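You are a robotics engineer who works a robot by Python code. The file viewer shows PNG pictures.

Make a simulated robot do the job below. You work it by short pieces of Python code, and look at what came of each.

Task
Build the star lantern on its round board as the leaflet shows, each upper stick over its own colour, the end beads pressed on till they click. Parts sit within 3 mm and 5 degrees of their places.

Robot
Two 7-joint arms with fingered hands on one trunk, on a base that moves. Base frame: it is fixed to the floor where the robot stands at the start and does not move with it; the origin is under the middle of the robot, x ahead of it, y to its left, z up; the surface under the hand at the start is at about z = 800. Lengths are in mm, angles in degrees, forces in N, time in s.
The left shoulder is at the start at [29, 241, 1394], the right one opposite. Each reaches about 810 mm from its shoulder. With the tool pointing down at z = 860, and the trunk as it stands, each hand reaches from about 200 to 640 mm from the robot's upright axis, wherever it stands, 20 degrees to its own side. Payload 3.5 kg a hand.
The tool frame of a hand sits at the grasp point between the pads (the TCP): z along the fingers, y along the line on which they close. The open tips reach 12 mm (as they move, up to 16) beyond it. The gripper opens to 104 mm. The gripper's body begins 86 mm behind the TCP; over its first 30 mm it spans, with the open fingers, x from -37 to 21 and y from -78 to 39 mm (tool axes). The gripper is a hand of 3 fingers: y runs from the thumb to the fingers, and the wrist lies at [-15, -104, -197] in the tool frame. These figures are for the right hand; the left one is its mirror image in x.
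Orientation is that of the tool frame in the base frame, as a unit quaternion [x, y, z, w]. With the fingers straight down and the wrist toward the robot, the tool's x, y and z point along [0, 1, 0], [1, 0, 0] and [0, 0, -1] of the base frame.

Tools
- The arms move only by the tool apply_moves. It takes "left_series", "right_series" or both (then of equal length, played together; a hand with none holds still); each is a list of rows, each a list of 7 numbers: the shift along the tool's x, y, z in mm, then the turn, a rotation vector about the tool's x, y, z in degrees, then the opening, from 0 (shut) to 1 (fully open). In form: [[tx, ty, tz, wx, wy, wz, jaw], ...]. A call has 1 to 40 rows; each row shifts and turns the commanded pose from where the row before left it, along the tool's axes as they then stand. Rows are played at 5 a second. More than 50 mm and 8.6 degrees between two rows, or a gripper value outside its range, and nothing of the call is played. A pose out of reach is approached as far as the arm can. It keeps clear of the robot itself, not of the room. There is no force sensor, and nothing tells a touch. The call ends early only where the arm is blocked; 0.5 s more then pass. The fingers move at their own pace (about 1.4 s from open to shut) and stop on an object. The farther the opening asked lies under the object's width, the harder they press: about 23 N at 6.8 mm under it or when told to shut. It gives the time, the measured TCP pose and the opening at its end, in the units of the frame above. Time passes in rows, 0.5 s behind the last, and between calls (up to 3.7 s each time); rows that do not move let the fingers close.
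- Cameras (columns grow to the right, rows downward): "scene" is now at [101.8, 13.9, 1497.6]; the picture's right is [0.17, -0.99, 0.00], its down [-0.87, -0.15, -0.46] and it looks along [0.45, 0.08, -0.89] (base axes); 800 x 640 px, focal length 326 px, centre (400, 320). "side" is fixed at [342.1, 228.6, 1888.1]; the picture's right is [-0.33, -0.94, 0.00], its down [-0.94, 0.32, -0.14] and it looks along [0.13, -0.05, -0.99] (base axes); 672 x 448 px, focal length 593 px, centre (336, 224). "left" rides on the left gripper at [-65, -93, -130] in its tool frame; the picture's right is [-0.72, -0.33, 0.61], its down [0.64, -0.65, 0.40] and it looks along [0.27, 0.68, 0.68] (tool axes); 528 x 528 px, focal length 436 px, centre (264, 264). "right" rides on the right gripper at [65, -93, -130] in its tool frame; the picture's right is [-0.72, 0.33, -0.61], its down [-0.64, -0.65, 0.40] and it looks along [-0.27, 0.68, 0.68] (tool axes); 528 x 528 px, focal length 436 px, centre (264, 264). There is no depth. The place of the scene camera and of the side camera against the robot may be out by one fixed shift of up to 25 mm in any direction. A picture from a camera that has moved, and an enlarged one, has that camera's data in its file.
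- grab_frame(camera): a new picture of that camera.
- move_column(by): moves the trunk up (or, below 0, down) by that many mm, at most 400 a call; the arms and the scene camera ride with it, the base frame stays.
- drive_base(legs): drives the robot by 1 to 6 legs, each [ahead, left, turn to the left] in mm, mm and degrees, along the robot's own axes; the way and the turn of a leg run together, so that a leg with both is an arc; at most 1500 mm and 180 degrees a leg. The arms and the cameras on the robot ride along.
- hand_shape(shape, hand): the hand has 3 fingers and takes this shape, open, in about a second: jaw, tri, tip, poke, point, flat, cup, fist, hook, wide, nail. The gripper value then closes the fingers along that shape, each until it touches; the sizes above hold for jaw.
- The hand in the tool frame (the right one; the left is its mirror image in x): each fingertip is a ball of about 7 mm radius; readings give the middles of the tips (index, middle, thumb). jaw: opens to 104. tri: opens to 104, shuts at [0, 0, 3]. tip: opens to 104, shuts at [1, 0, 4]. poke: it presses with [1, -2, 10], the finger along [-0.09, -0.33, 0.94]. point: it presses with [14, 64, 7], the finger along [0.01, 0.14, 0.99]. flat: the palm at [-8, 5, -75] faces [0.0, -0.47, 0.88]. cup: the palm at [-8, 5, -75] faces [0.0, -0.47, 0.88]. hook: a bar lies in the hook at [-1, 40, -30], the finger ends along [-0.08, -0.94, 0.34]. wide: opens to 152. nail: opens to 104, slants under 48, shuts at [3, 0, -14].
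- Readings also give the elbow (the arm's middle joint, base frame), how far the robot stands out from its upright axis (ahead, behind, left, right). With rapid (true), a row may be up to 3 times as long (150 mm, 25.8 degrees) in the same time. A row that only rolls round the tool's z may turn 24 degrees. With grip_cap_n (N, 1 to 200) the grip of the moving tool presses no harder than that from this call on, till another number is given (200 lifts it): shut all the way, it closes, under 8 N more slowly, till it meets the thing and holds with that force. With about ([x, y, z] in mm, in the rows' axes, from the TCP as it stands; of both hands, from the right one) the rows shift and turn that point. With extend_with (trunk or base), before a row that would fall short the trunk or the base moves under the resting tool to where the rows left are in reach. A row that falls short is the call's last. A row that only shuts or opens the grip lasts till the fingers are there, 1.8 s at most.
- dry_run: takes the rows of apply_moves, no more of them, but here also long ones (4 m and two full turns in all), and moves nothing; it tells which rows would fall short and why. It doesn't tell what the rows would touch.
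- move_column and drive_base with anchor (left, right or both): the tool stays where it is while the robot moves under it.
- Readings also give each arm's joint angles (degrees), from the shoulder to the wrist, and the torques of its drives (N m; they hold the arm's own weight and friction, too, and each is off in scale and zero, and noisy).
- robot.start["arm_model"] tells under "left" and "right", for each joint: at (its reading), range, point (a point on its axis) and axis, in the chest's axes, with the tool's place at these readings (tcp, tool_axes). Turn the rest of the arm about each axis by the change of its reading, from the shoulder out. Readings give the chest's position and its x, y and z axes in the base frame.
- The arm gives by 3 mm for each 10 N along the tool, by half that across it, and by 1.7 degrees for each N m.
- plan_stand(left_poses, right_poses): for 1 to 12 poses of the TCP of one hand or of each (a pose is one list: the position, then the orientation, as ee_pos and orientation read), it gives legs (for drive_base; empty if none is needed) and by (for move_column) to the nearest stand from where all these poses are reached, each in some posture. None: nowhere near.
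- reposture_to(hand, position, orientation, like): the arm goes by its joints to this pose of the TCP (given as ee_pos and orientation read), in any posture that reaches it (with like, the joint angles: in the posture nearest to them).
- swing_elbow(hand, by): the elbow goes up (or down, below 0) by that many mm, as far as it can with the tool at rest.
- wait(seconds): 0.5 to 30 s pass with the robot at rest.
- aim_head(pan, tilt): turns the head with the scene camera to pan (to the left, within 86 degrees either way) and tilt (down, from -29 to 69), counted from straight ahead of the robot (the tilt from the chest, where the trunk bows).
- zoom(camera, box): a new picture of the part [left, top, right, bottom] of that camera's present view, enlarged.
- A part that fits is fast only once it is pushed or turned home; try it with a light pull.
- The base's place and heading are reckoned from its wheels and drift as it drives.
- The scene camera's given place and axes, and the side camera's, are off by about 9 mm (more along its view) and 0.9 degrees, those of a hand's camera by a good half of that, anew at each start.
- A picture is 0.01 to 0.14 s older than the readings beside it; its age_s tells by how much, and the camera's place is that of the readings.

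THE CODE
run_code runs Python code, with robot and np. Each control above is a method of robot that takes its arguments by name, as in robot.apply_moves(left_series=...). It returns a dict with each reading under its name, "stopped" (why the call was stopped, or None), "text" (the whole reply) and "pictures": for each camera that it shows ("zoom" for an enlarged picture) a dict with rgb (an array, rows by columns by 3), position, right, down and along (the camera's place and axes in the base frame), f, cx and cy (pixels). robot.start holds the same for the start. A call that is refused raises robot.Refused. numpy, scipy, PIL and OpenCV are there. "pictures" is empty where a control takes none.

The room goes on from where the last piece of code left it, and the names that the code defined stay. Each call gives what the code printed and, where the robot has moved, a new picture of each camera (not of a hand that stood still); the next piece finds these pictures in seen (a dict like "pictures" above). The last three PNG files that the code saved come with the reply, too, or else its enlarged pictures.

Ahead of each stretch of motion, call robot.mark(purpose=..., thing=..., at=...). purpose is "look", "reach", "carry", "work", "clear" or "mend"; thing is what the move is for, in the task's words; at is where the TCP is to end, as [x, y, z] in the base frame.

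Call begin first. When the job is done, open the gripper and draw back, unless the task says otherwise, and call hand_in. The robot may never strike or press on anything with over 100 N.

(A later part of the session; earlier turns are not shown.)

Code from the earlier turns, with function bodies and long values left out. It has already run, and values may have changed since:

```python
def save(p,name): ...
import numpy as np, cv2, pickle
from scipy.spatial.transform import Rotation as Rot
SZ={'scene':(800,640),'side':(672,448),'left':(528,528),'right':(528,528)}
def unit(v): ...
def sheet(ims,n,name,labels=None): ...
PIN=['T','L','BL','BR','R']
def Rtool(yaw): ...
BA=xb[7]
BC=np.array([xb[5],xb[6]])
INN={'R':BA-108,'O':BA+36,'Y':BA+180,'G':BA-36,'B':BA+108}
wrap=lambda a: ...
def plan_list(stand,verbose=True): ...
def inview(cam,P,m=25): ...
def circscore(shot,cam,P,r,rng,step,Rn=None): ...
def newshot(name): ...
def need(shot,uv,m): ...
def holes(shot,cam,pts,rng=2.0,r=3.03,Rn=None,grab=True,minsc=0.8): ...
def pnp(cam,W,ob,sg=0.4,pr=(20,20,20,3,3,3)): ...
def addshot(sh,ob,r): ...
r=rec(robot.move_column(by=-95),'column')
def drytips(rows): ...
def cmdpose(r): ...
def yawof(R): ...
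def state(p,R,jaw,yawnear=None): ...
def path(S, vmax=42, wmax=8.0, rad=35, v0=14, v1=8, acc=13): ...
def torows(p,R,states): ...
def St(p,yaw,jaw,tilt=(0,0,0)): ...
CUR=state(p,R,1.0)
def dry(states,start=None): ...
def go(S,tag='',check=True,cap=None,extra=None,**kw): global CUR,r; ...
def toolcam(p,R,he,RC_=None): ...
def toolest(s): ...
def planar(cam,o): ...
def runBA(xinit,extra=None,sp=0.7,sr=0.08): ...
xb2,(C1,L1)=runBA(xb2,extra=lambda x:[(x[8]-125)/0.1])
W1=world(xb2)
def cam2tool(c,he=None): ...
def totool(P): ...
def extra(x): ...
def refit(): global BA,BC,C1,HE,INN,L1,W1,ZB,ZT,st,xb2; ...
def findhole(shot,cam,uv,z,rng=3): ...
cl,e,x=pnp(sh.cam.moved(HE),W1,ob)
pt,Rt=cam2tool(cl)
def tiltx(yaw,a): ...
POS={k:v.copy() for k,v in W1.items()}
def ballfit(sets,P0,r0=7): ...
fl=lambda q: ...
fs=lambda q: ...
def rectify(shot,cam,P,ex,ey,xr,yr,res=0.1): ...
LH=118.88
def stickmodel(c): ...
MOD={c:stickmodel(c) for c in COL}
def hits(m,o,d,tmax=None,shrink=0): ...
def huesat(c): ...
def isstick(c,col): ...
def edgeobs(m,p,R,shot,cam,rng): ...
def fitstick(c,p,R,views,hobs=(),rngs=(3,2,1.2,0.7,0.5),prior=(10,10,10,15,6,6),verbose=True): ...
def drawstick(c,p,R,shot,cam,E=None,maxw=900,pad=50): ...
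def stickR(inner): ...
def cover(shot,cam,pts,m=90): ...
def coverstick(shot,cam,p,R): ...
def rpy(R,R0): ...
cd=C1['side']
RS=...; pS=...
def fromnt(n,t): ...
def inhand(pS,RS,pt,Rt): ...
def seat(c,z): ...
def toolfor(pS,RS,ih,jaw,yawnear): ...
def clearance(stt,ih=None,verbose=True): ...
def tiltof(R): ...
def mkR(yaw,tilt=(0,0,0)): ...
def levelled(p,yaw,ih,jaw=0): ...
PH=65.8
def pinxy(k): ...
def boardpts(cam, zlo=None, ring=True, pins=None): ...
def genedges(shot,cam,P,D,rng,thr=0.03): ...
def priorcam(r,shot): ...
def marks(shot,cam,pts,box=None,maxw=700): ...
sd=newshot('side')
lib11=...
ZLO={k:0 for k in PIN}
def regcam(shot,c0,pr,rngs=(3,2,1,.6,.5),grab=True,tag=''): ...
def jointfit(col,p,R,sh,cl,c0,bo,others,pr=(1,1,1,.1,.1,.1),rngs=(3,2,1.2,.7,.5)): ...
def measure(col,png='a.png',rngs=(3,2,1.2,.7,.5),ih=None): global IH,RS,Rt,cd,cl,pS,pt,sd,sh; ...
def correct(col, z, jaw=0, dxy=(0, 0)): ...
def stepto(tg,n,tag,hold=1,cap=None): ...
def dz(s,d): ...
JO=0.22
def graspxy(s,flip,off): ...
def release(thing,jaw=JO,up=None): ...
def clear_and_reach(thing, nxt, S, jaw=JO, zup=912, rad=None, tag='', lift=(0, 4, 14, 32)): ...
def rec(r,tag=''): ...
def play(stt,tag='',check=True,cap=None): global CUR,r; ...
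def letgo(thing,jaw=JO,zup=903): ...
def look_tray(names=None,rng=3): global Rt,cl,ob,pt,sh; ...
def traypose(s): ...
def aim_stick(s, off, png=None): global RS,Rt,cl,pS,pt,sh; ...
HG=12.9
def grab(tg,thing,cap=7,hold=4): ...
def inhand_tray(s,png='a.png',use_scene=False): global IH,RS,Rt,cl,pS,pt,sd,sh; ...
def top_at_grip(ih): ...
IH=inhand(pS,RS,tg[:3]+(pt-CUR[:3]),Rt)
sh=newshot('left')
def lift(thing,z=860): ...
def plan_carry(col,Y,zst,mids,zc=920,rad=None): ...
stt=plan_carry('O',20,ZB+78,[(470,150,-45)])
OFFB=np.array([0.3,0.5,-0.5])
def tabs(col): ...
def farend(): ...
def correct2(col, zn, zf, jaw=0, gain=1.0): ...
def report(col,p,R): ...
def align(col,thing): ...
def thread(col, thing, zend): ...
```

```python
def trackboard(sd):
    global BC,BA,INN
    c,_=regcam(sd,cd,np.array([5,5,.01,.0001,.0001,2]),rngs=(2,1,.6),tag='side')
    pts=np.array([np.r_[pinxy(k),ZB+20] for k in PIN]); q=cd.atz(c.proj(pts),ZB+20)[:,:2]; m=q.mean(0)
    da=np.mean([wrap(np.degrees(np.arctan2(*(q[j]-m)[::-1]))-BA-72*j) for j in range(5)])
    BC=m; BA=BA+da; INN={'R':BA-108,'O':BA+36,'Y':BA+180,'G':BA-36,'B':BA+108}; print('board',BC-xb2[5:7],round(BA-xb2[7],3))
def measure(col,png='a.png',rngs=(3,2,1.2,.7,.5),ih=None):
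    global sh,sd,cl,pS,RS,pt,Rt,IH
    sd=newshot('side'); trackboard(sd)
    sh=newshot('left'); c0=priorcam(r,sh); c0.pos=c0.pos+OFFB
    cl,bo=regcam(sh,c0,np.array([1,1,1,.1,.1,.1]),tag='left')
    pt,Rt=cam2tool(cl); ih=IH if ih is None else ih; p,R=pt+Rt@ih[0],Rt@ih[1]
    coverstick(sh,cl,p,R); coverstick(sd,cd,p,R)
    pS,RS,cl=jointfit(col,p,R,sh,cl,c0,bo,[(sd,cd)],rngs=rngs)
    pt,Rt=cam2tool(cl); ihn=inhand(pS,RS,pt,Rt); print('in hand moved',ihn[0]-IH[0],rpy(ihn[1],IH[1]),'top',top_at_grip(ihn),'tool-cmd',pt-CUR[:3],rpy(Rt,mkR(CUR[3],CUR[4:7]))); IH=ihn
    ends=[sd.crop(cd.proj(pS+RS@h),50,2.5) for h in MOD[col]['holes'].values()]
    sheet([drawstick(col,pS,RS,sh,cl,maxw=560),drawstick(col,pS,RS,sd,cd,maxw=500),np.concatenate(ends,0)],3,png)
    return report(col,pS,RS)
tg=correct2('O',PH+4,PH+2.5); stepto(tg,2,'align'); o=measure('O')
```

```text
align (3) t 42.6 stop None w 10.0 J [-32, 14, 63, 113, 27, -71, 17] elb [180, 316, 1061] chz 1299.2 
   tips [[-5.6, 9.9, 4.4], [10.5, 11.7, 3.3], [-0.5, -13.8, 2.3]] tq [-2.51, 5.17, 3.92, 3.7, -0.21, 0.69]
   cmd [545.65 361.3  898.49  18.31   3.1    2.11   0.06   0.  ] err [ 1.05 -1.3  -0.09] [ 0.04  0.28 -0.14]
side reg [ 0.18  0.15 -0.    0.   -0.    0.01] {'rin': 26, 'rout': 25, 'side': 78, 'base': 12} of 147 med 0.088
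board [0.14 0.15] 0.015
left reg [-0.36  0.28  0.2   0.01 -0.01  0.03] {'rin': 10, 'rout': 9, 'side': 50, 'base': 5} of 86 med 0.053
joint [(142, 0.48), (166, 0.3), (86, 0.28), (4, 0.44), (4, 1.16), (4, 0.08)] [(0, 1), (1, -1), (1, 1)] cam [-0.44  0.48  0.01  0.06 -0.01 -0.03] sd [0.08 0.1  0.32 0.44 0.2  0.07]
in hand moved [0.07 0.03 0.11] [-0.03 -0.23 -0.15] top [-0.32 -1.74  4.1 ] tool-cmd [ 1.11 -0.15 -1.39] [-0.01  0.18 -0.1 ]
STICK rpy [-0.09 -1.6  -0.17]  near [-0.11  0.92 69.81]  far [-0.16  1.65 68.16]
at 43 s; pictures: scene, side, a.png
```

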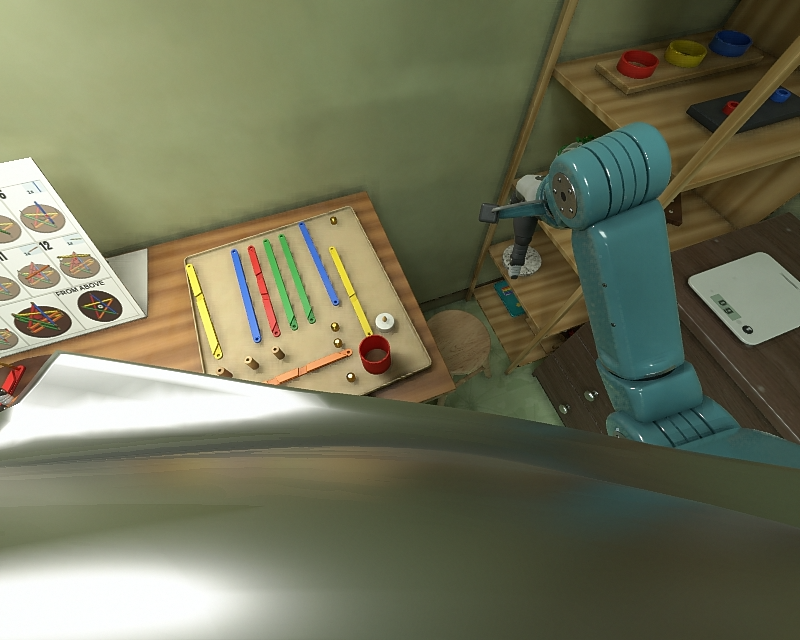

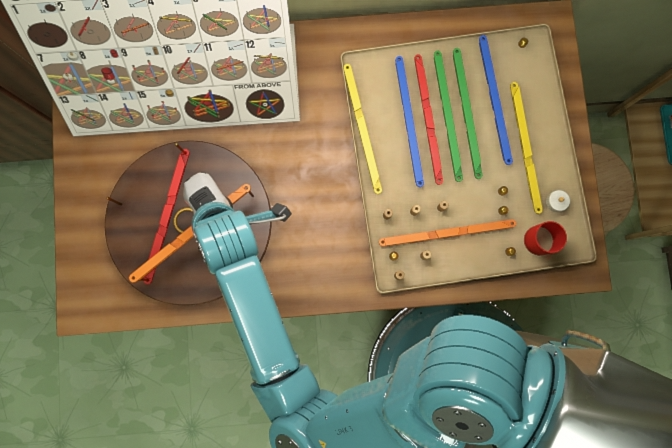

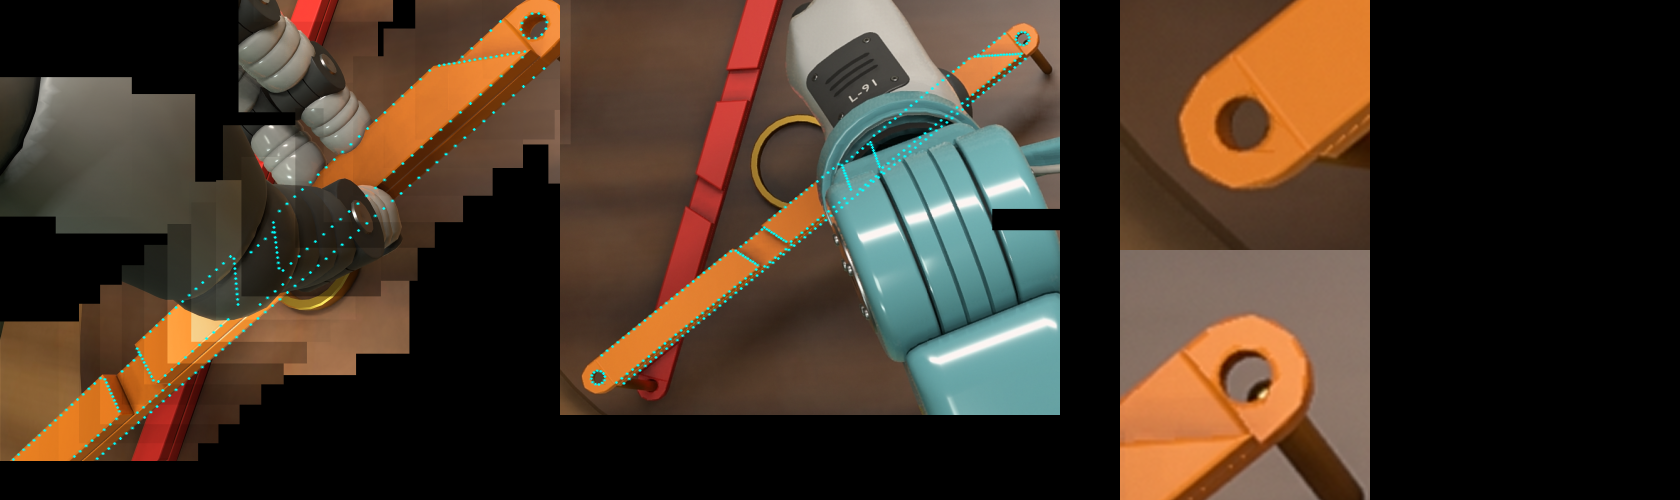

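```python
o=thread('O','orange stick',48)
```

```text
thread (6) t 44.2 stop None w 10.0 J [-32, 13, 60, 111, 24, -68, 17] elb [179, 308, 1053] chz 1299.2 
   tips [[-5.6, 9.9, 4.4], [10.5, 11.7, 3.3], [-0.5, -13.8, 2.3]] tq [-2.41, 4.7, 3.7, 4.24, -0.21, 0.87]
   cmd [544.76 360.47 878.26  18.57   3.05   3.72   0.1    0.  ] err [ 0.04 -1.67 -1.56] [ 0.04 -0.01 -0.01]
side reg [-0.02  0.03 -0.   -0.   -0.    0.01] {'rin': 40, 'rout': 36, 'side': 68, 'base': 12} of 174 med 0.081
board [0.1  0.14] 0.027
left reg [-1.57 -0.44  0.05 -0.01 -0.01 -0.03] {'rin': 1, 'rout': 1, 'side': 46, 'base': 5} of 64 med 0.059
joint [(137, 0.39), (171, 0.27), (64, 0.37), (4, 1.2)] [(1, -1)] cam [-0.69 -0.43  2.33 -0.06  0.01 -0.09] sd [0.17 0.21 0.85 0.4  0.21 0.06]
in hand moved [-0.22 -0.01  0.29] [ 0.64 -0.49 -0.04] top [-0.34 -1.95  3.88] tool-cmd [ 1.12  0.08 -2.97] [ 0.14 -0.1  -0.04]
STICK rpy [ 0.48 -0.78 -0.09]  near [ 0.03 -0.11 47.43]  far [-0.01  0.24 49.21]
at 44 s; pictures: scene, left, side, a.png
```

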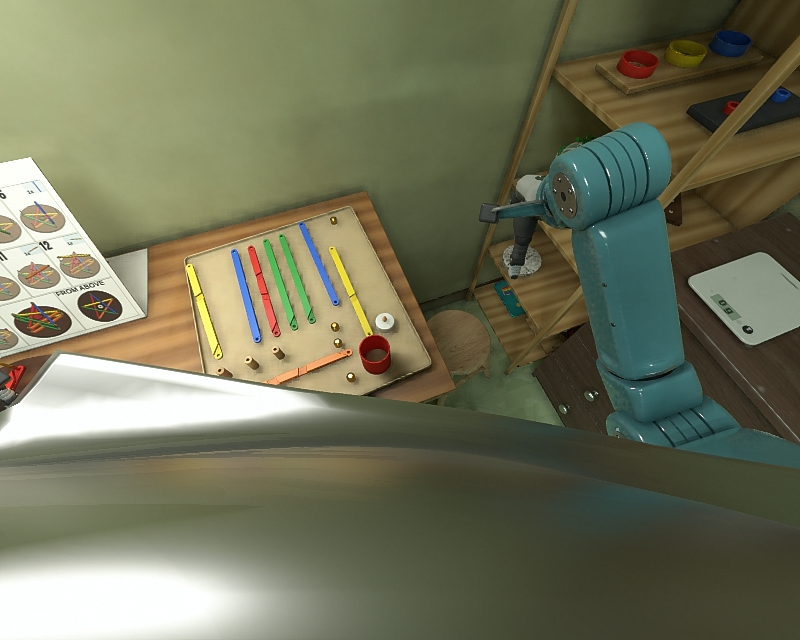

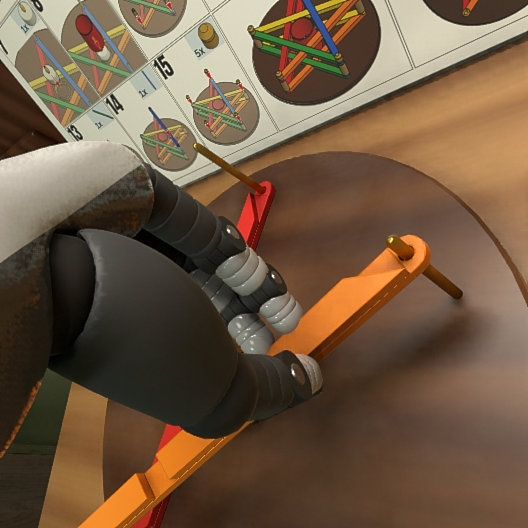

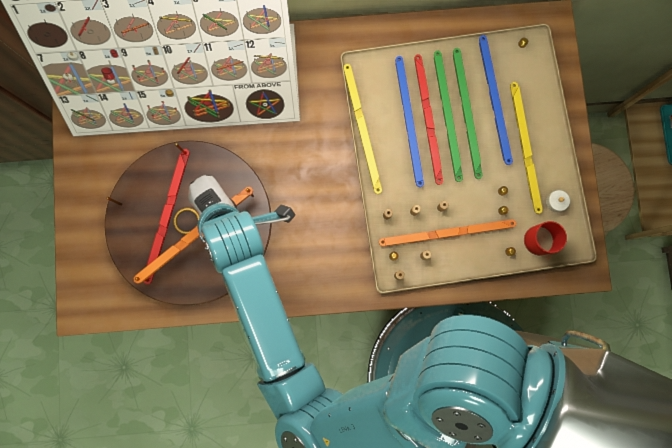

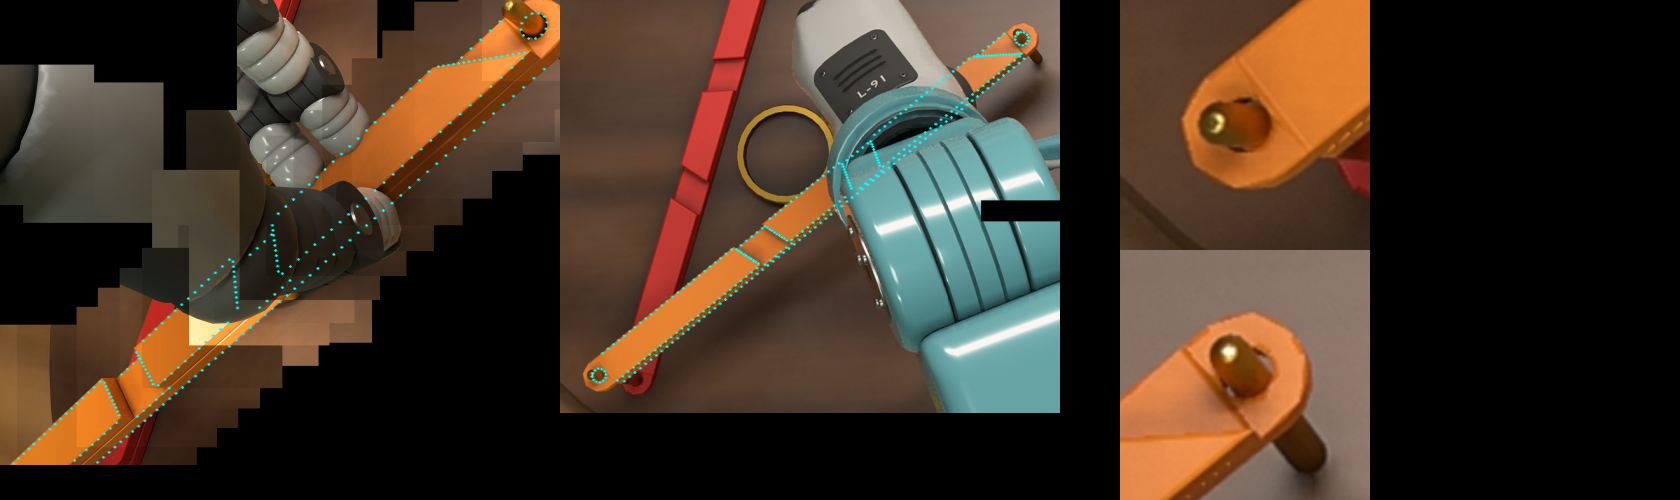

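```python
def seatdown(col,thing,zend,zs=0.3):
    tb=tabs(col); sf=farend(); t1=correct2(col,zend+zs+tb[-sf][2],zend+zs+tb[sf][2]); t1[4]=CUR[4]; robot.mark(purpose="carry",thing=thing,at=list(t1[:3]))
    h=CUR[2]-t1[2]; ds=[d for d in (40,31,22,14,8,4,1.5) if d<h-3]
    play([dz(t1,d) for d in ds]+[t1],'seat',check=False); return measure(col)
o=seatdown('O','orange stick',0,0)
```

```text
seat (8) t 46.0 stop None w 9.7 J [-29, 12, 57, 104, 20, -61, 16] elb [177, 293, 1049] chz 1299.2 
   tips [[-5.6, 9.9, 4.4], [10.5, 11.7, 3.3], [-0.5, -13.8, 2.3]] tq [-2.07, 5.07, 3.58, 4.17, -0.17, 0.91]
   cmd [544.93 360.38 831.59  18.71   3.05   4.49   0.14   0.  ] err [-0.03 -0.98 -1.19] [-0.23 -0.16  0.08]
side reg [-0.04  0.03 -0.    0.   -0.    0.01] {'rin': 48, 'rout': 48, 'side': 111, 'base': 11} of 230 med 0.086
board [0.09 0.11] 0.033
left reg [ 1.37  1.2  -0.64 -0.03 -0.01  0.11] {'side': 55, 'base': 5} of 62 med 0.031
joint [(118, 0.42), (156, 0.21), (62, 0.32), (4, 1.43)] [(1, -1)] cam [ 3.58  1.32  3.21  0.02 -0.37  0.12] sd [0.13 0.17 0.63 0.5  0.22 0.06]
in hand moved [0.48 0.68 1.93] [-0.26  0.57  0.43] top [-0.45 -0.71  6.35] tool-cmd [ 1.04 -0.19 -6.49] [-0.35  0.14  0.04]
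STICK rpy [0.72 0.77 0.27]  near [-0.5   1.44 -6.84]  far [-0.4   0.23  1.36]
at 46 s; pictures: scene, left, side, a.png
```

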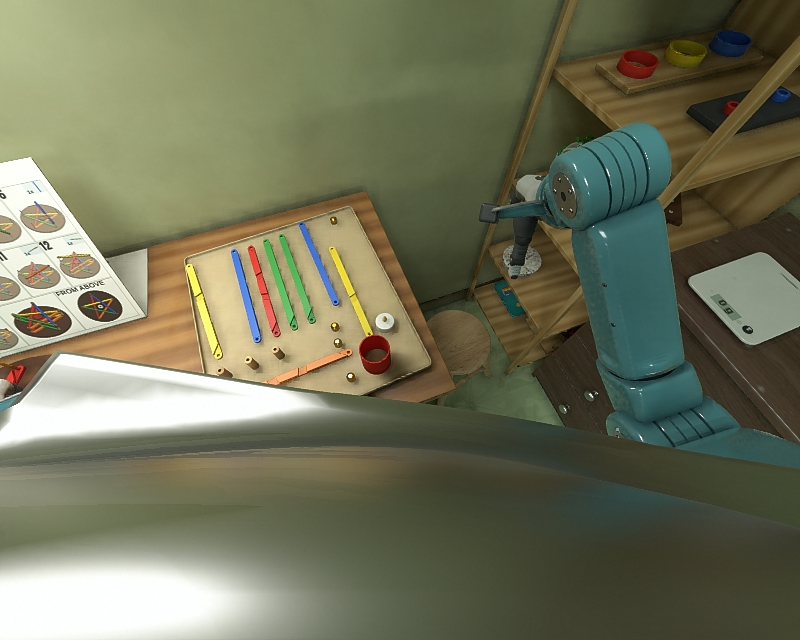

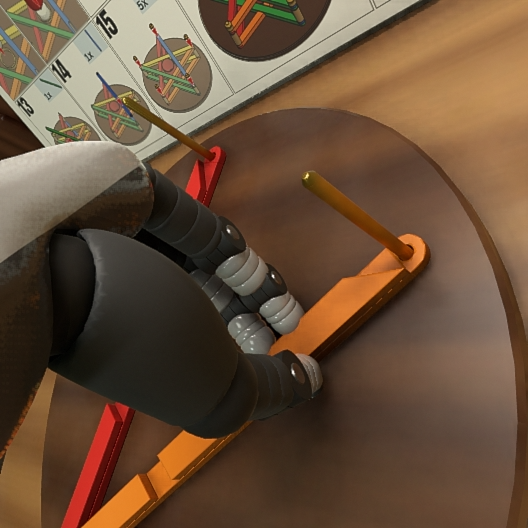

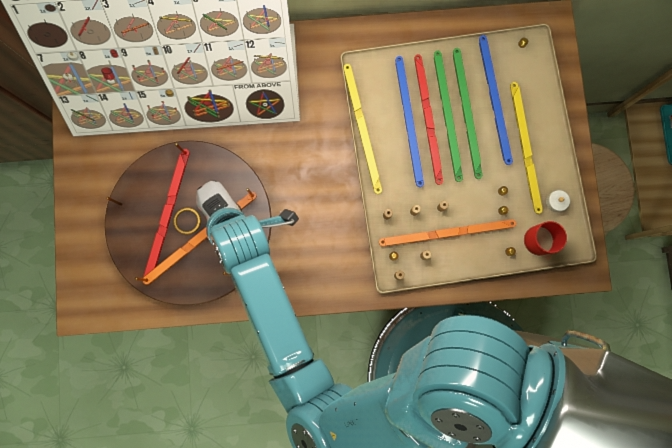

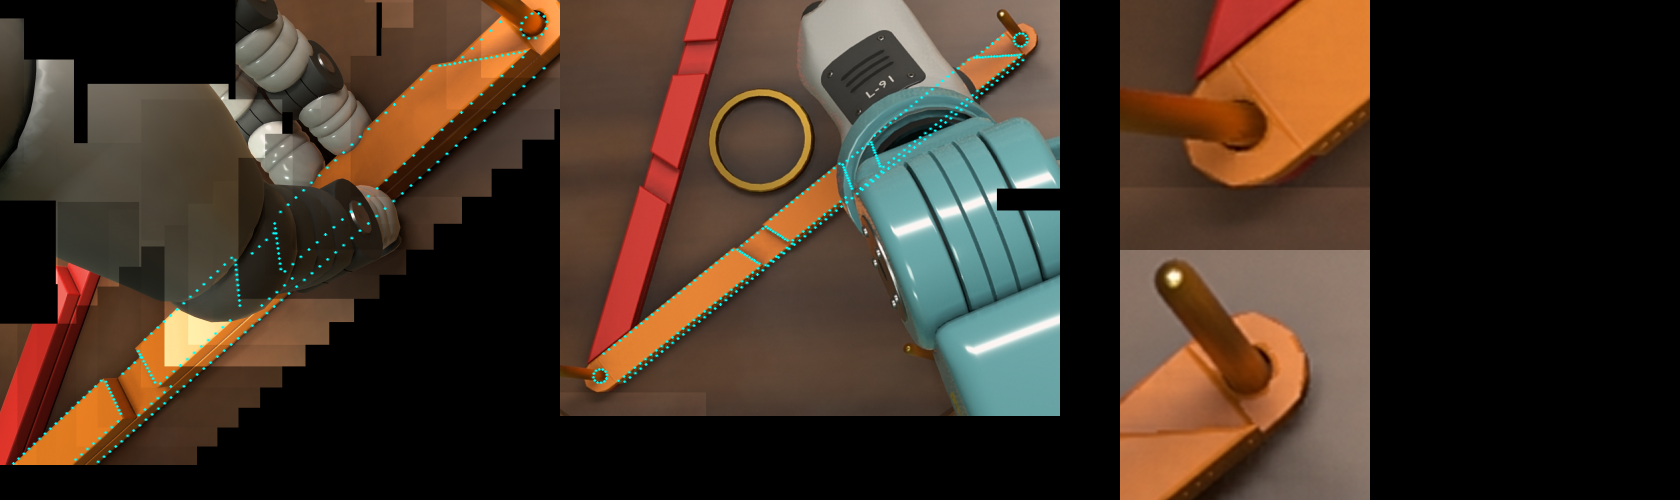

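```python
lib11=lib11.replace("        if z0==0:\n","""        el=np.arctan2(cam.pos[2]-ZB-PH,dd)
        for ph in np.radians(np.arange(-60,61,15)):
            n=np.sin(ph)*w-np.sin(el)*np.cos(ph)*v; nn=np.linalg.norm(n); n=n/nn
            z,rr=max(((PH,TIPR),(PH-CONE,PR)),key=lambda a:a[0]*np.cos(el)*np.cos(ph)+a[1]*nn)
            if z0<PH: P.append(np.r_[c+n*rr,ZB+z]);D.append([-n[1],n[0],0]);Lb.append('tip')
        if z0==0:
""")
open('lib11.py','w').write(lib11); exec(lib11)
ZLO.update(BL=11,R=6)
sh=newshot('left'); c0=priorcam(r,sh); cl,bo=regcam(sh,c0,np.array([1,1,1,.1,.1,.1]),tag='left'); print(cam2tool(cl)[0]-CUR[:3])
p_,R_=seat('O',ZB); coverstick(sh,cl,p_,R_)
pS,RS,E=fitstick('O',p_,R_,[(sh,cl)],rngs=(2,1,.6)); report('O',pS,RS)
letgo('orange stick')
p,yaw,a_=graspxy('Y2',1,-60); print(p,yaw)
robot.mark(purpose="reach",thing="yellow stick",at=[*p,ZT+25])
S=[St([*fromnt(480,200),910],-35,JO),St([*(p+[10,35]),895],yaw+8,JO),St([*p,862],yaw,JO),St([*p,ZT+25],yaw,JO)]
stt=path([CUR]+S,rad=[60,50,20]); clearance(stt); play(stt,'toY2')
sd=newshot('side'); sd.fill(robot,(600,800,1700,1800)); trackboard(sd)
def checkseat(cols,z=0,views=None):
    for c in cols:
        p_,R_=seat(c,ZB+z); p1,R1,E=fitstick(c,p_,R_,views or [(sd,cd)],rngs=(2,1,.6),prior=(3,3,.05,.02,.02,1),verbose=False)
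        print(c,len(E[0][0]),[ (R_.T@(p1+R1@h-p_-R_@h)).round(2) for h in MOD[c]['holes'].values()])
checkseat('RO')
save(sd.img[830:1770,620:1620],'a.png')
```

```text
left reg [-2.34 -1.11 -0.93 -0.17  0.2   0.02] {'tip': 9, 'side': 50} of 69 med 0.074
[ 0.63 -0.58  0.31]
fit [(137, 0.92)] sd [0.21 0.14 0.24 0.6  0.21 0.13]
STICK rpy [ 2.18 -2.25 -1.18]  near [ 2.01 -3.93  8.93]  far [2.05 0.95 4.68]
let go (6) t 48.5 stop None w 21.2 J [-33, 13, 63, 115, 27, -71, 18] elb [174, 312, 1060] chz 1299.2 
   tips [[-6.9, 18.9, 3.5], [10.4, 18.7, 3.5], [-0.4, -18.9, 3.5]] tq [-3.34, 4.38, 4.32, 4.1, -0.04, 0.69]
   cmd [544.93 360.38 903.    18.71   1.52   2.24   0.07   0.22] err [ 0.37 -1.88  0.4 ] [0.23 0.02 0.25]
[ 422.48 -183.63] -101.81042864214169
clear {'R': 20, 'D2': 27}
toY2 (19) t 52.7 stop None w 21.2 J [11, 24, -23, 98, 46, -65, -37] elb [347, 170, 1025] chz 1299.1 
   tips [[-6.9, 18.9, 3.5], [10.4, 18.7, 3.5], [-0.4, -18.9, 3.5]] tq [5.62, 1.64, 2.77, 4.21, 0.32, 0.76]
   cmd [ 422.48 -183.63  828.95 -101.81    0.      0.      0.      0.22] err [-0.48 -2.57 -3.15] [0.13 0.1  0.12]
side reg [-0.04 -0.18 -0.   -0.   -0.   -0.03] {'side': 121, 'base': 12, 'rin': 48, 'rout': 47, 'tip': 35} of 275 med 0.076
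board [0.02 0.09] 0.007
R 286 [array([-0.3 ,  0.35,  0.01]), array([-0.3,  0.4,  0. ])]
O 269 [array([ 0.42, -0.57,  0.  ]), array([ 0.42, -0.32,  0.  ])]
at 53 s; pictures: scene, left, side, a.png
```

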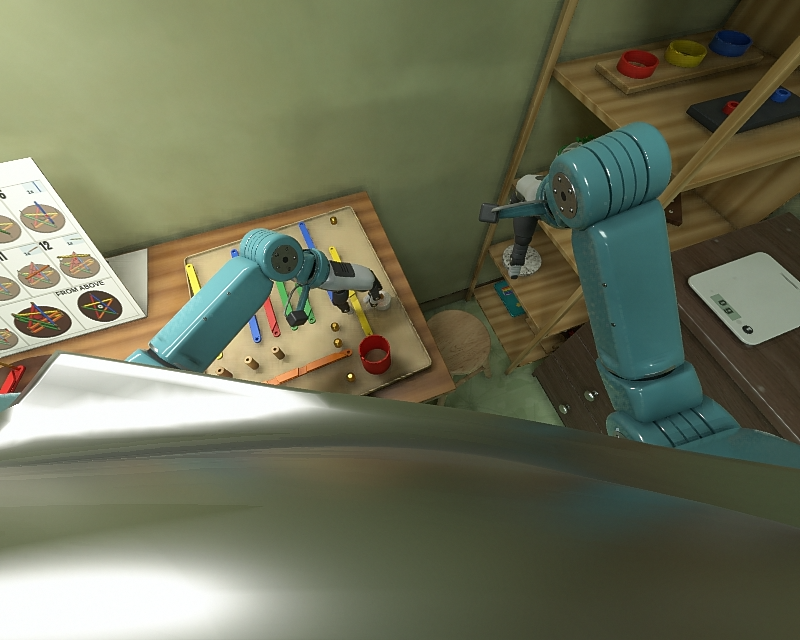

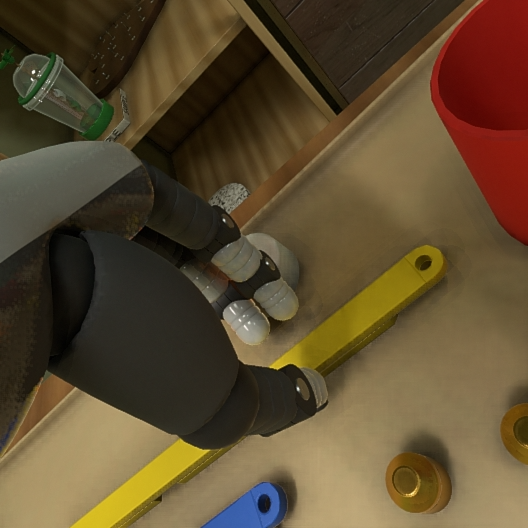

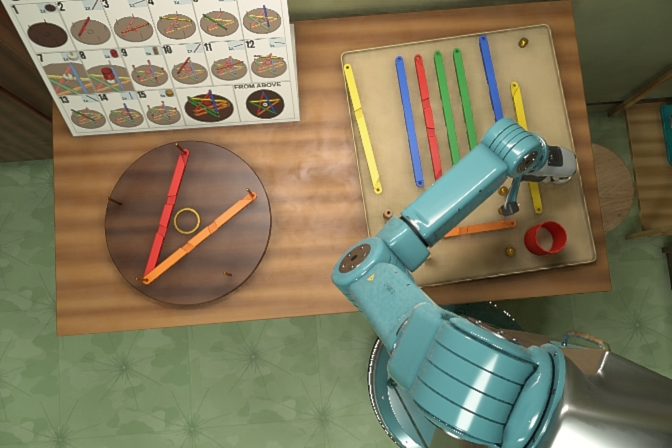

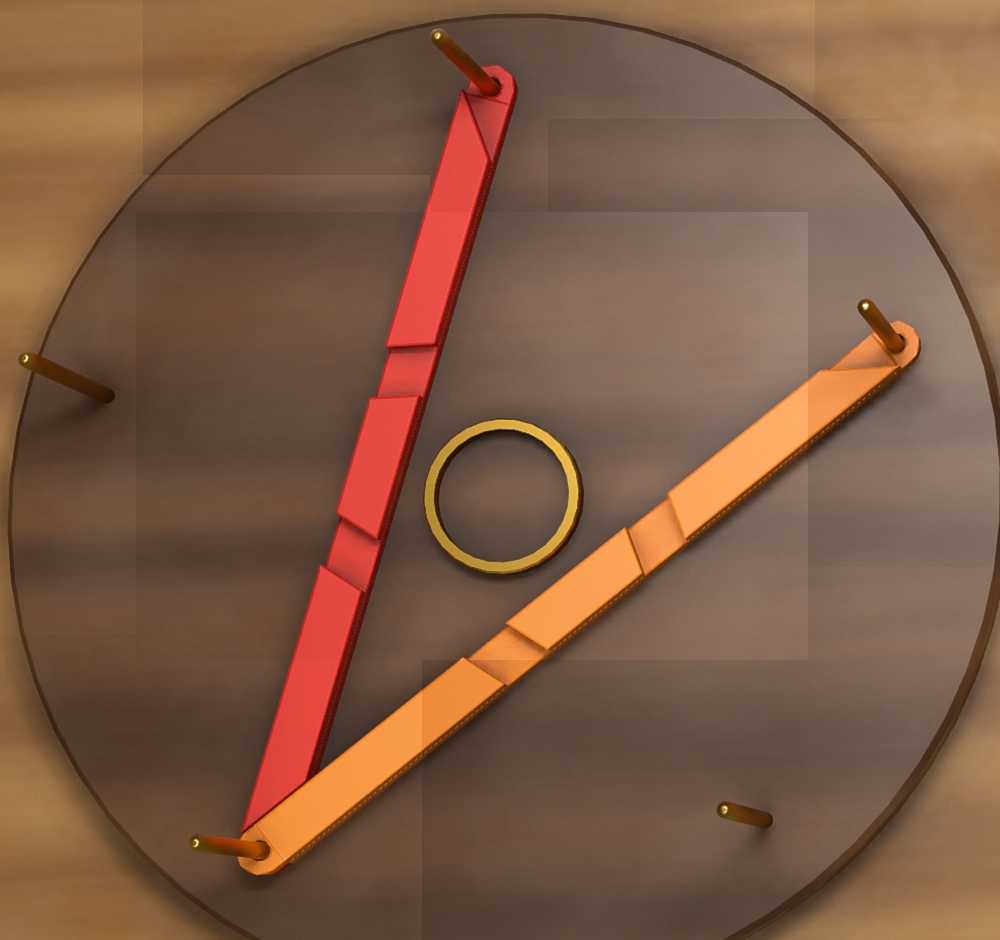

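```python
def aim_stick(s,off,png=None):
    global sh,cl,pt,Rt,pS,RS
    sh=newshot('left'); cl=priorcam(r,sh); pt,Rt=cam2tool(cl); p0,R0=traypose(s); coverstick(sh,cl,p0,R0)
    o,_,_=holes(sh,cl,{k:p0+R0@h for k,h in MOD[s[0]]['holes'].items()},rng=4,minsc=1.5)
    pS,RS,E=fitstick(s[0],p0,R0,[(sh,cl)],[(cl,k,v) for k,v in o.items()],rngs=(4,3,2,1.2,.7,.5),prior=(2,2,1.5,.002,.002,.01))
    print('seen-known',pS-p0,rpy(RS,R0),'holes',list(o))
    g,yaw,a=graspxy(s,0,off); G=pS+RS@(R0.T@(np.r_[g,ZT]-p0))
    err=pt-CUR[:3]; tg=St(G+[0,0,HG]-err,CUR[3]+rpy(RS,R0)[2]-wrap(yawof(Rt)-CUR[3]),CUR[7]); print('grasp cmd',tg,'true tool-cmd',err-(pS-p0))
    if png: save(drawstick(s[0],pS,RS,sh,cl,maxw=600),png)
    return tg
ims,labs=look_tray(rng=4)
tg=aim_stick('Y2',-60,'a.png')
```

```text
tray ['B2n', 'Y2n'] [-0.17 -0.74 -0.23  0.   -0.01 -0.06] tool-cmd [-0.22 -2.91 -2.46] [0.1  0.04 0.01]
fit [(132, 0.4), (12, 0.69)] sd [0.06 0.15 0.23 0.   0.   0.01]
seen-known [0.63 1.21 1.17] [-0.   -0.   -0.06] holes [-1]
grasp cmd [ 422.85 -179.73  821.04 -101.82    0.      0.      0.      0.22] true tool-cmd [-0.35 -3.83 -4.19]
at 53 s; pictures: a.png
```

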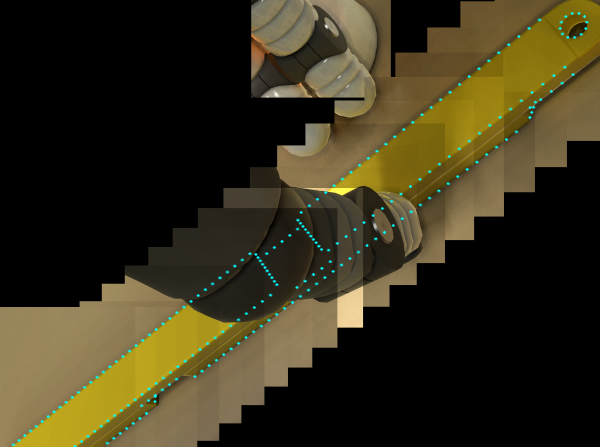

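```python
pc,Rc=cmdpose(r); print('robot aim - my aim',pc-CUR[:3],rpy(Rc,mkR(CUR[3],CUR[4:7])))
def aim_holes(s,off,flip):
    global IH
    look_tray(rng=4); g,yaw,a=graspxy(s,flip,off); p0,R0=traypose(s)
    e=rpy(Rt,mkR(CUR[3],CUR[4:7])); tg=St(np.r_[g,ZT+HG]-(pt-CUR[:3]),CUR[3]+wrap(yaw-yawof(Rt)),CUR[7],CUR[4:7]-tiltof(Rt))
    IH=inhand(p0,R0,np.r_[g,ZT+HG],Rtool(yaw)); print('grasp cmd',tg); return tg
tg=aim_holes('Y2',-60,1)
grab(tg,'yellow stick',cap=7.5,hold=5)
lift('yellow stick'); inhand_tray('Y2')
for k in ('Y2f','Y2n'): POS.pop(k)
stt=plan_carry('Y',-16,ZB+78,[(470,150,-55)])
```

```text
robot aim - my aim [ 0.6  -0.95 -0.32] [-0.04 -0.01 -0.02]
tray ['B2n', 'Y2n'] [-0.17 -0.74 -0.23  0.   -0.01 -0.06] tool-cmd [-0.22 -2.91 -2.46] [0.1  0.03 0.01]
grasp cmd [ 422.7  -180.72  819.31 -101.8    -0.1    -0.03   -0.      0.22]
grab (10) t 55.5 stop None w 10.8 J [11, 24, -23, 97, 47, -63, -38] elb [346, 171, 1025] chz 1299.1 
   tips [[-6.3, 10.9, 4.1], [11.2, 11.6, 4.2], [0.3, -12.8, 3.2]] tq [5.57, 1.91, 2.71, 4.5, 0.42, 0.67]
   cmd [ 422.7  -180.72  819.31 -101.8    -0.1    -0.03   -0.      0.  ] err [-0.3  -2.18 -0.81] [0.22 0.14 0.02]
lift (5) t 56.9 stop None w 10.8 J [12, 26, -22, 105, 47, -69, -33] elb [353, 175, 1032] chz 1299.1 
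   tips [[-6.3, 10.9, 4.1], [11.2, 11.6, 4.2], [0.3, -12.8, 3.2]] tq [6.1, 2.15, 2.93, 4.2, 0.46, 0.62]
   cmd [ 422.7  -180.72  860.   -101.8    -0.1    -0.03   -0.      0.  ] err [-1.6  -0.58 -0.6 ] [0.22 0.14 0.02]
fit [(108, 0.11)] sd [0.2  0.08 0.31 0.32 0.24 0.08]
in hand moved [-1.88 -3.93 -3.08] [-17.64   3.79   0.19] top at grip [ 0.28 -7.36 -3.53]
clear {'L': 10, 'R': 10, 'shade': 19}
20 [585.61 362.51 897.25 -15.79  17.63   3.85   0.6    0.  ] every row is in reach
at 57 s; pictures: scene, left, side, a.png
```

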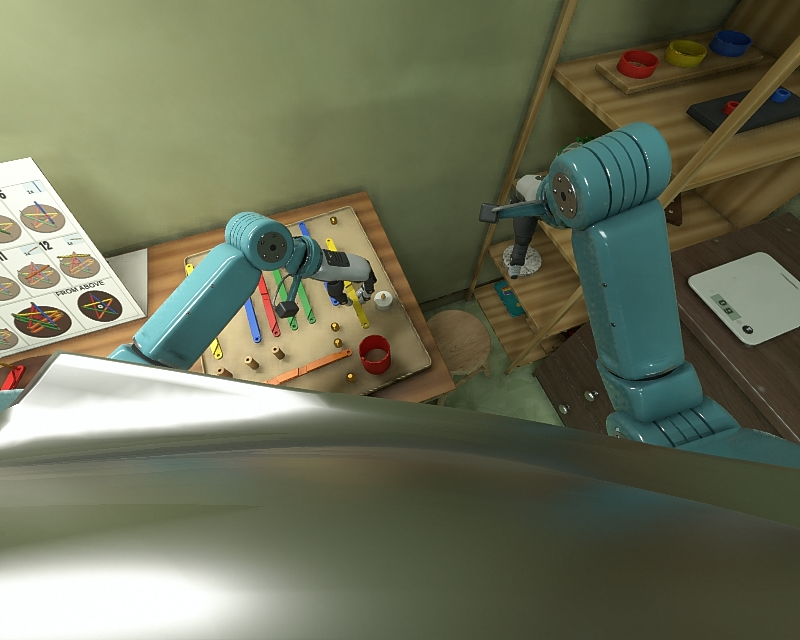

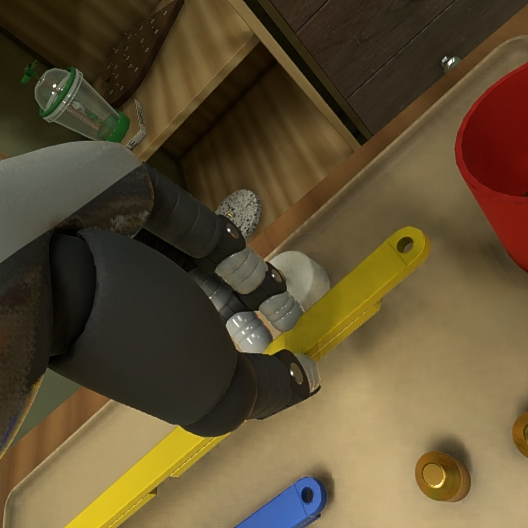

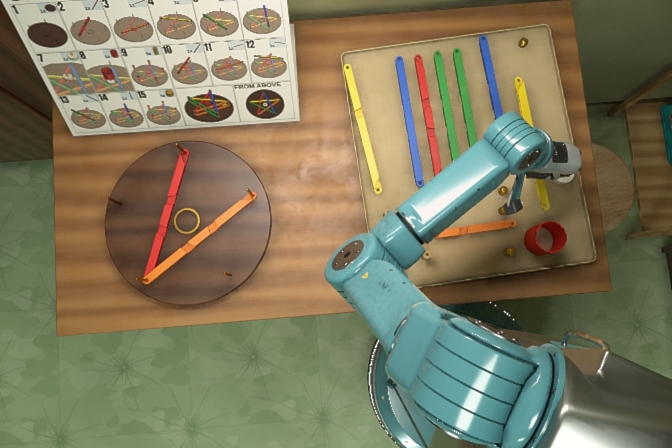

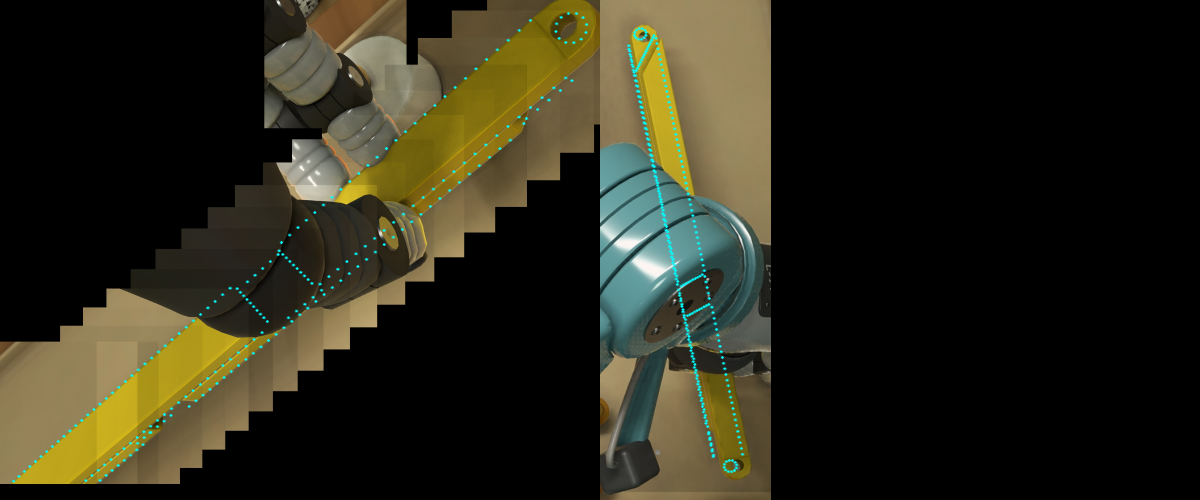

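```python
EMPTY=(np.zeros((0,3)),np.zeros((0,2)),np.zeros((0,2)),np.zeros(0))
def initstick(col,p,R,sh,cl,sd):
    # coarse search over the turn about the grip, scored on both outlines
    m=MOD[col]; g=pt+Rt@[0,0,6]; best=(-1e9,)
    xs=np.arange(-112,113,4.); X=[];Y=[]
    def score(p,R):
        sc=0
        for s,cm in ((sh,cl),(sd,cd)):
            o=R.T@(cm.pos-p); sy=np.sign(o[1]) if abs(o[1])>7 else 0
            d=unit(np.array([o[1],o[2]-5])); n=np.array([d[1],-d[0]]); w=7*abs(n[0])+5*abs(n[1])
            for off,wt in ((w-0.8,1),(-w+0.8,1),(w+0.8,-1),(-w-0.8,-1)):
                Q=p+np.stack([xs,0*xs+n[0]*off,5+n[1]*off+0*xs],1)@R.T; uv=cm.proj(Q); W,H=SZ[cm.name]; ok=(uv[:,0]>2)&(uv[:,1]>2)&(uv[:,0]<6*W-2)&(uv[:,1]<6*H-2)
                u=uv[ok].astype(int); sc+=wt*isstick(s.img[u[:,1],u[:,0]],col).sum() if ok.any() else 0
        return sc
    def cand(x):
        dR=Rot.from_rotvec(Rt[:,1]*x[0]+Rt[:,2]*x[1],degrees=True).as_matrix(); return g+dR@(p-g)+Rt@[0,x[2],x[3]],dR@R
    x=np.zeros(4)
    for a,b,c,d in ((np.arange(-7,7.1,1),np.arange(-4,4.1,1),np.arange(-2,2.1,1),[0]),(np.arange(-1,1.1,.5),np.arange(-1,1.1,.25),np.arange(-1,1.1,.5),[-.7,0,.7])):
        L=[x+[i,j,k,l] for i in a for j in b for k in c for l in d]; sc=[score(*cand(v))-0.3*np.abs(v).sum() for v in L]; x=L[int(np.argmax(sc))]
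    print('init',x,round(max(sc))); return cand(x)
def coverwide(shot,cam,p,R):
    for x in np.linspace(-124,124,18):
        P=p+R@[x,0,5]
        if inview(cam,P,1): need(shot,cam.proj(P),min((24 if cam.name=='side' else 20)*cam.f/((P-cam.pos)@cam.R[:,2]),200))
    if cam.name=='left': shot.fill(robot,(200,1100,2850,3168))
def inhand_tray(s,png='a.png'):
    global sh,sd,cl,pt,Rt,pS,RS,IH
    col=s[0]; sh=newshot('left'); c0=priorcam(r,sh); pt,Rt=cam2tool(c0); p0,R0=pt+Rt@IH[0],Rt@IH[1]
    sd=newshot('side'); sh.fill(robot,(200,1100,2850,3168)); coverwide(sd,cd,p0,R0)
    p1,R1=initstick(col,p0,R0,sh,c0,sd)
    pS,RS,cl=jointfit(col,p1,R1,sh,c0,c0,EMPTY,[(sd,cd)],pr=(.7,.7,.7,.08,.08,.08),rngs=(1.8,1.2,.8,.6,.5)); pt,Rt=cam2tool(cl)
    ihn=inhand(pS,RS,pt,Rt); print('in hand moved',ihn[0]-IH[0],rpy(ihn[1],IH[1]),'top at grip',top_at_grip(ihn)); IH=ihn
    sheet([drawstick(col,pS,RS,sh,cl,maxw=600),drawstick(col,pS,RS,sd,cd,maxw=500)],2,png)
POS['Y2f'],POS['Y2n']=W1['Y2f'],W1['Y2n']
g,yaw,a=graspxy('Y2',1,-60); IH=inhand(*traypose('Y2'),np.r_[g,ZT+HG],Rtool(yaw)); inhand_tray('Y2')
for k in ('Y2f','Y2n'): POS.pop(k)
ss=newshot('scene'); ss.fill(robot,(1700,1500,2500,2400)); save(ss.img[1500:2400,1700:2500],'b.png')
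```

```text
init [-3.   0.  -1.   0.7] 120
joint [(133, 0.17), (126, 0.32), (0, None), (4, 0.22), (4, 0.51), (4, 0.35)] [(0, -1), (1, -1), (1, 1)] cam [ 0.05 -0.39 -0.09 -0.    0.02 -0.17] sd [0.22 0.29 0.75 0.54 0.16 0.07]
in hand moved [-0.95 -0.74  3.76] [-0.32  3.91 -0.49] top at grip [-0.17 -1.31  2.58]
at 57 s; pictures: a.png, b.png
```

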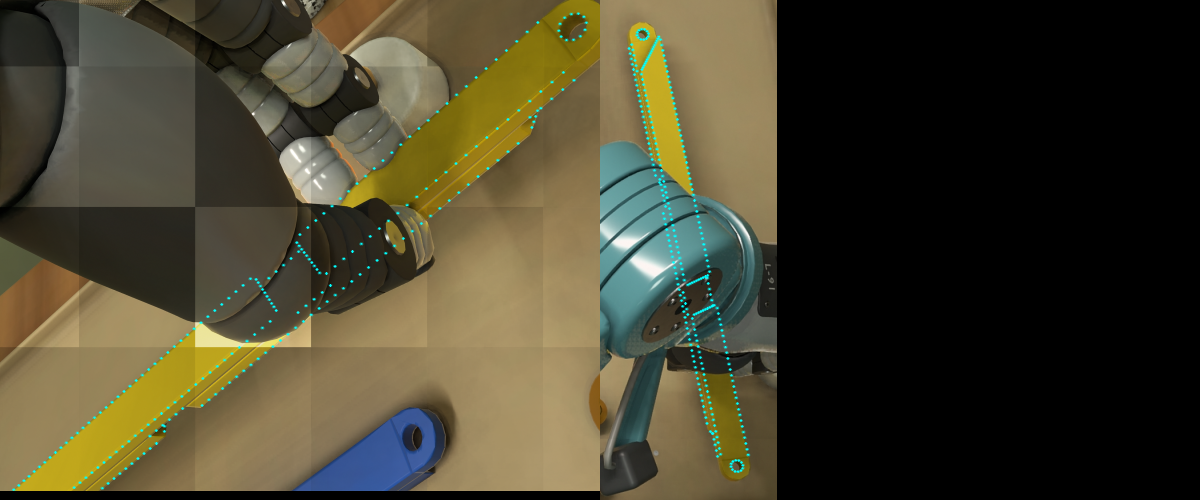

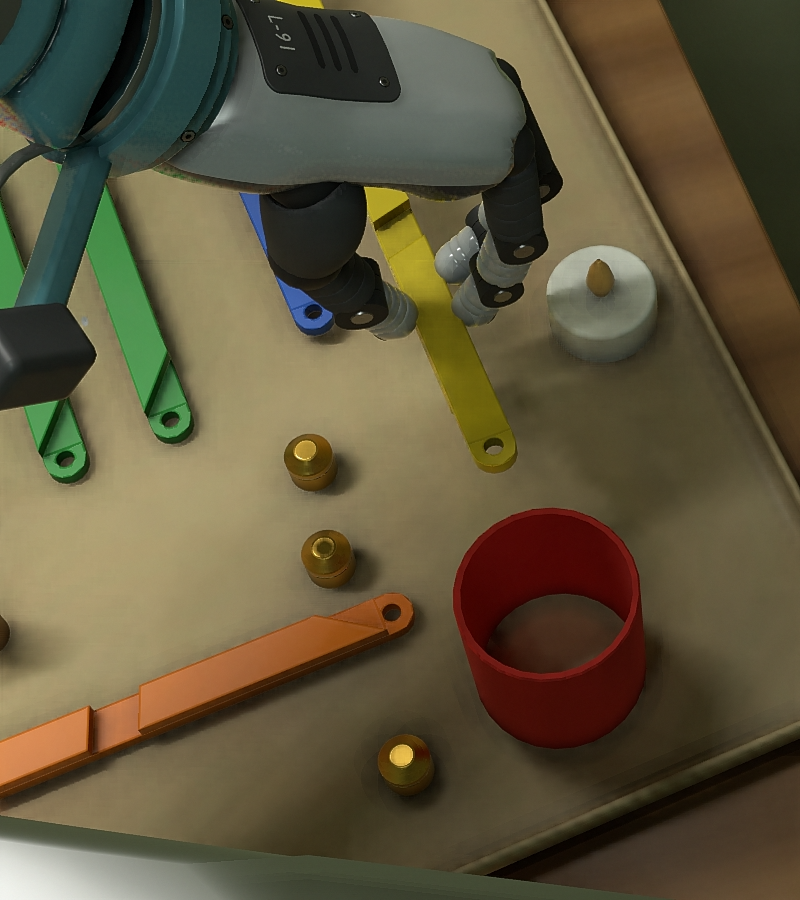

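```python
def measure(col,png='a.png',rngs=(1.8,1.2,.8,.6,.5),init=False):
    global sh,sd,cl,pS,RS,pt,Rt,IH
    sd=newshot('side'); trackboard(sd)
    sh=newshot('left'); c0=priorcam(r,sh); c0.pos=c0.pos+OFFB; pr=np.array([.7,.7,.7,.08,.08,.08])
    if init: sh.fill(robot,(200,1100,2850,3168))
    cl,bo=regcam(sh,c0,pr,tag='left')
    pt,Rt=cam2tool(cl); p,R=pt+Rt@IH[0],Rt@IH[1]
    if init: coverwide(sd,cd,p,R); p,R=initstick(col,p,R,sh,cl,sd)
    else: coverstick(sh,cl,p,R); coverstick(sd,cd,p,R); rngs=(2.5,)+tuple(rngs)
    pS,RS,cl=jointfit(col,p,R,sh,cl,c0,bo,[(sd,cd)],pr=pr,rngs=rngs)
    pt,Rt=cam2tool(cl); ihn=inhand(pS,RS,pt,Rt); print('in hand moved',ihn[0]-IH[0],rpy(ihn[1],IH[1]),'top',top_at_grip(ihn),'tool-cmd',pt-CUR[:3],rpy(Rt,mkR(CUR[3],CUR[4:7]))); IH=ihn
    ends=[sd.crop(cd.proj(pS+RS@h),50,2.5) for h in MOD[col]['holes'].values()]
    sheet([drawstick(col,pS,RS,sh,cl,maxw=560),drawstick(col,pS,RS,sd,cd,maxw=500),np.concatenate(ends,0)],3,png)
    return report(col,pS,RS)
OFFB=np.zeros(3)
stt=plan_carry('Y',-16,ZB+78,[(470,150,-55)])
robot.mark(purpose="carry",thing="yellow stick",at=list(stt[-1][:3]))
play(stt,'carryY2',check=False)
o=measure('Y',init=True)
```

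```text
clear {'L': 10, 'R': 10, 'shade': 20}
18 [580.78 362.42 905.44 -15.7    0.3    3.91   0.01   0.  ] every row is in reach

carryY2 (18) t 61.1 stop None w 7.0 J [-47, 28, 60, 100, 62, -52, -17] elb [202, 382, 1126] chz 1300.8 
   tips [[-5.5, 6.1, 3.4], [11.1, 8.3, 3.3], [0.4, -5.4, 1.4]] tq [-3.94, 4.53, 5.81, 2.8, 0.21, 0.86]
   cmd [580.78 362.42 905.44 -15.7    0.3    3.91   0.01   0.  ] err [-0.88  0.48  0.16] [-0.26  0.01  0.22]
side reg [-0.08 -0.03 -0.   -0.   -0.   -0.  ] {'tip': 29, 'side': 117, 'base': 12} of 177 med 0.114
board [-0.04  0.02] 0.005
left reg [ 0.37  1.2   0.06 -0.01  0.02 -0.  ] {'rin': 25, 'tip': 8, 'side': 26, 'rout': 23} of 83 med 0.029
init [0.   0.25 0.5  0.7 ] 3
joint [(0, None), (16, 0.69), (83, 0.14)] [] cam [ 0.37  1.22  0.05 -0.    0.02 -0.01] sd [10.13  2.13  9.27  2.59  6.03  1.37]
in hand moved [ 0.46 -1.74  1.41] [  4.18  -0.38 -12.27] top [  3.06 -14.76   4.2 ] tool-cmd [-1.2   1.01 -0.81] [-0.14 -0.07  0.19]
STICK rpy [  4.05  -0.33 -12.46]  near [ 3.98 28.23 80.96]  far [ -1.56 -22.75  75.52]
at 61 s; pictures: scene, left, side, a.png
```

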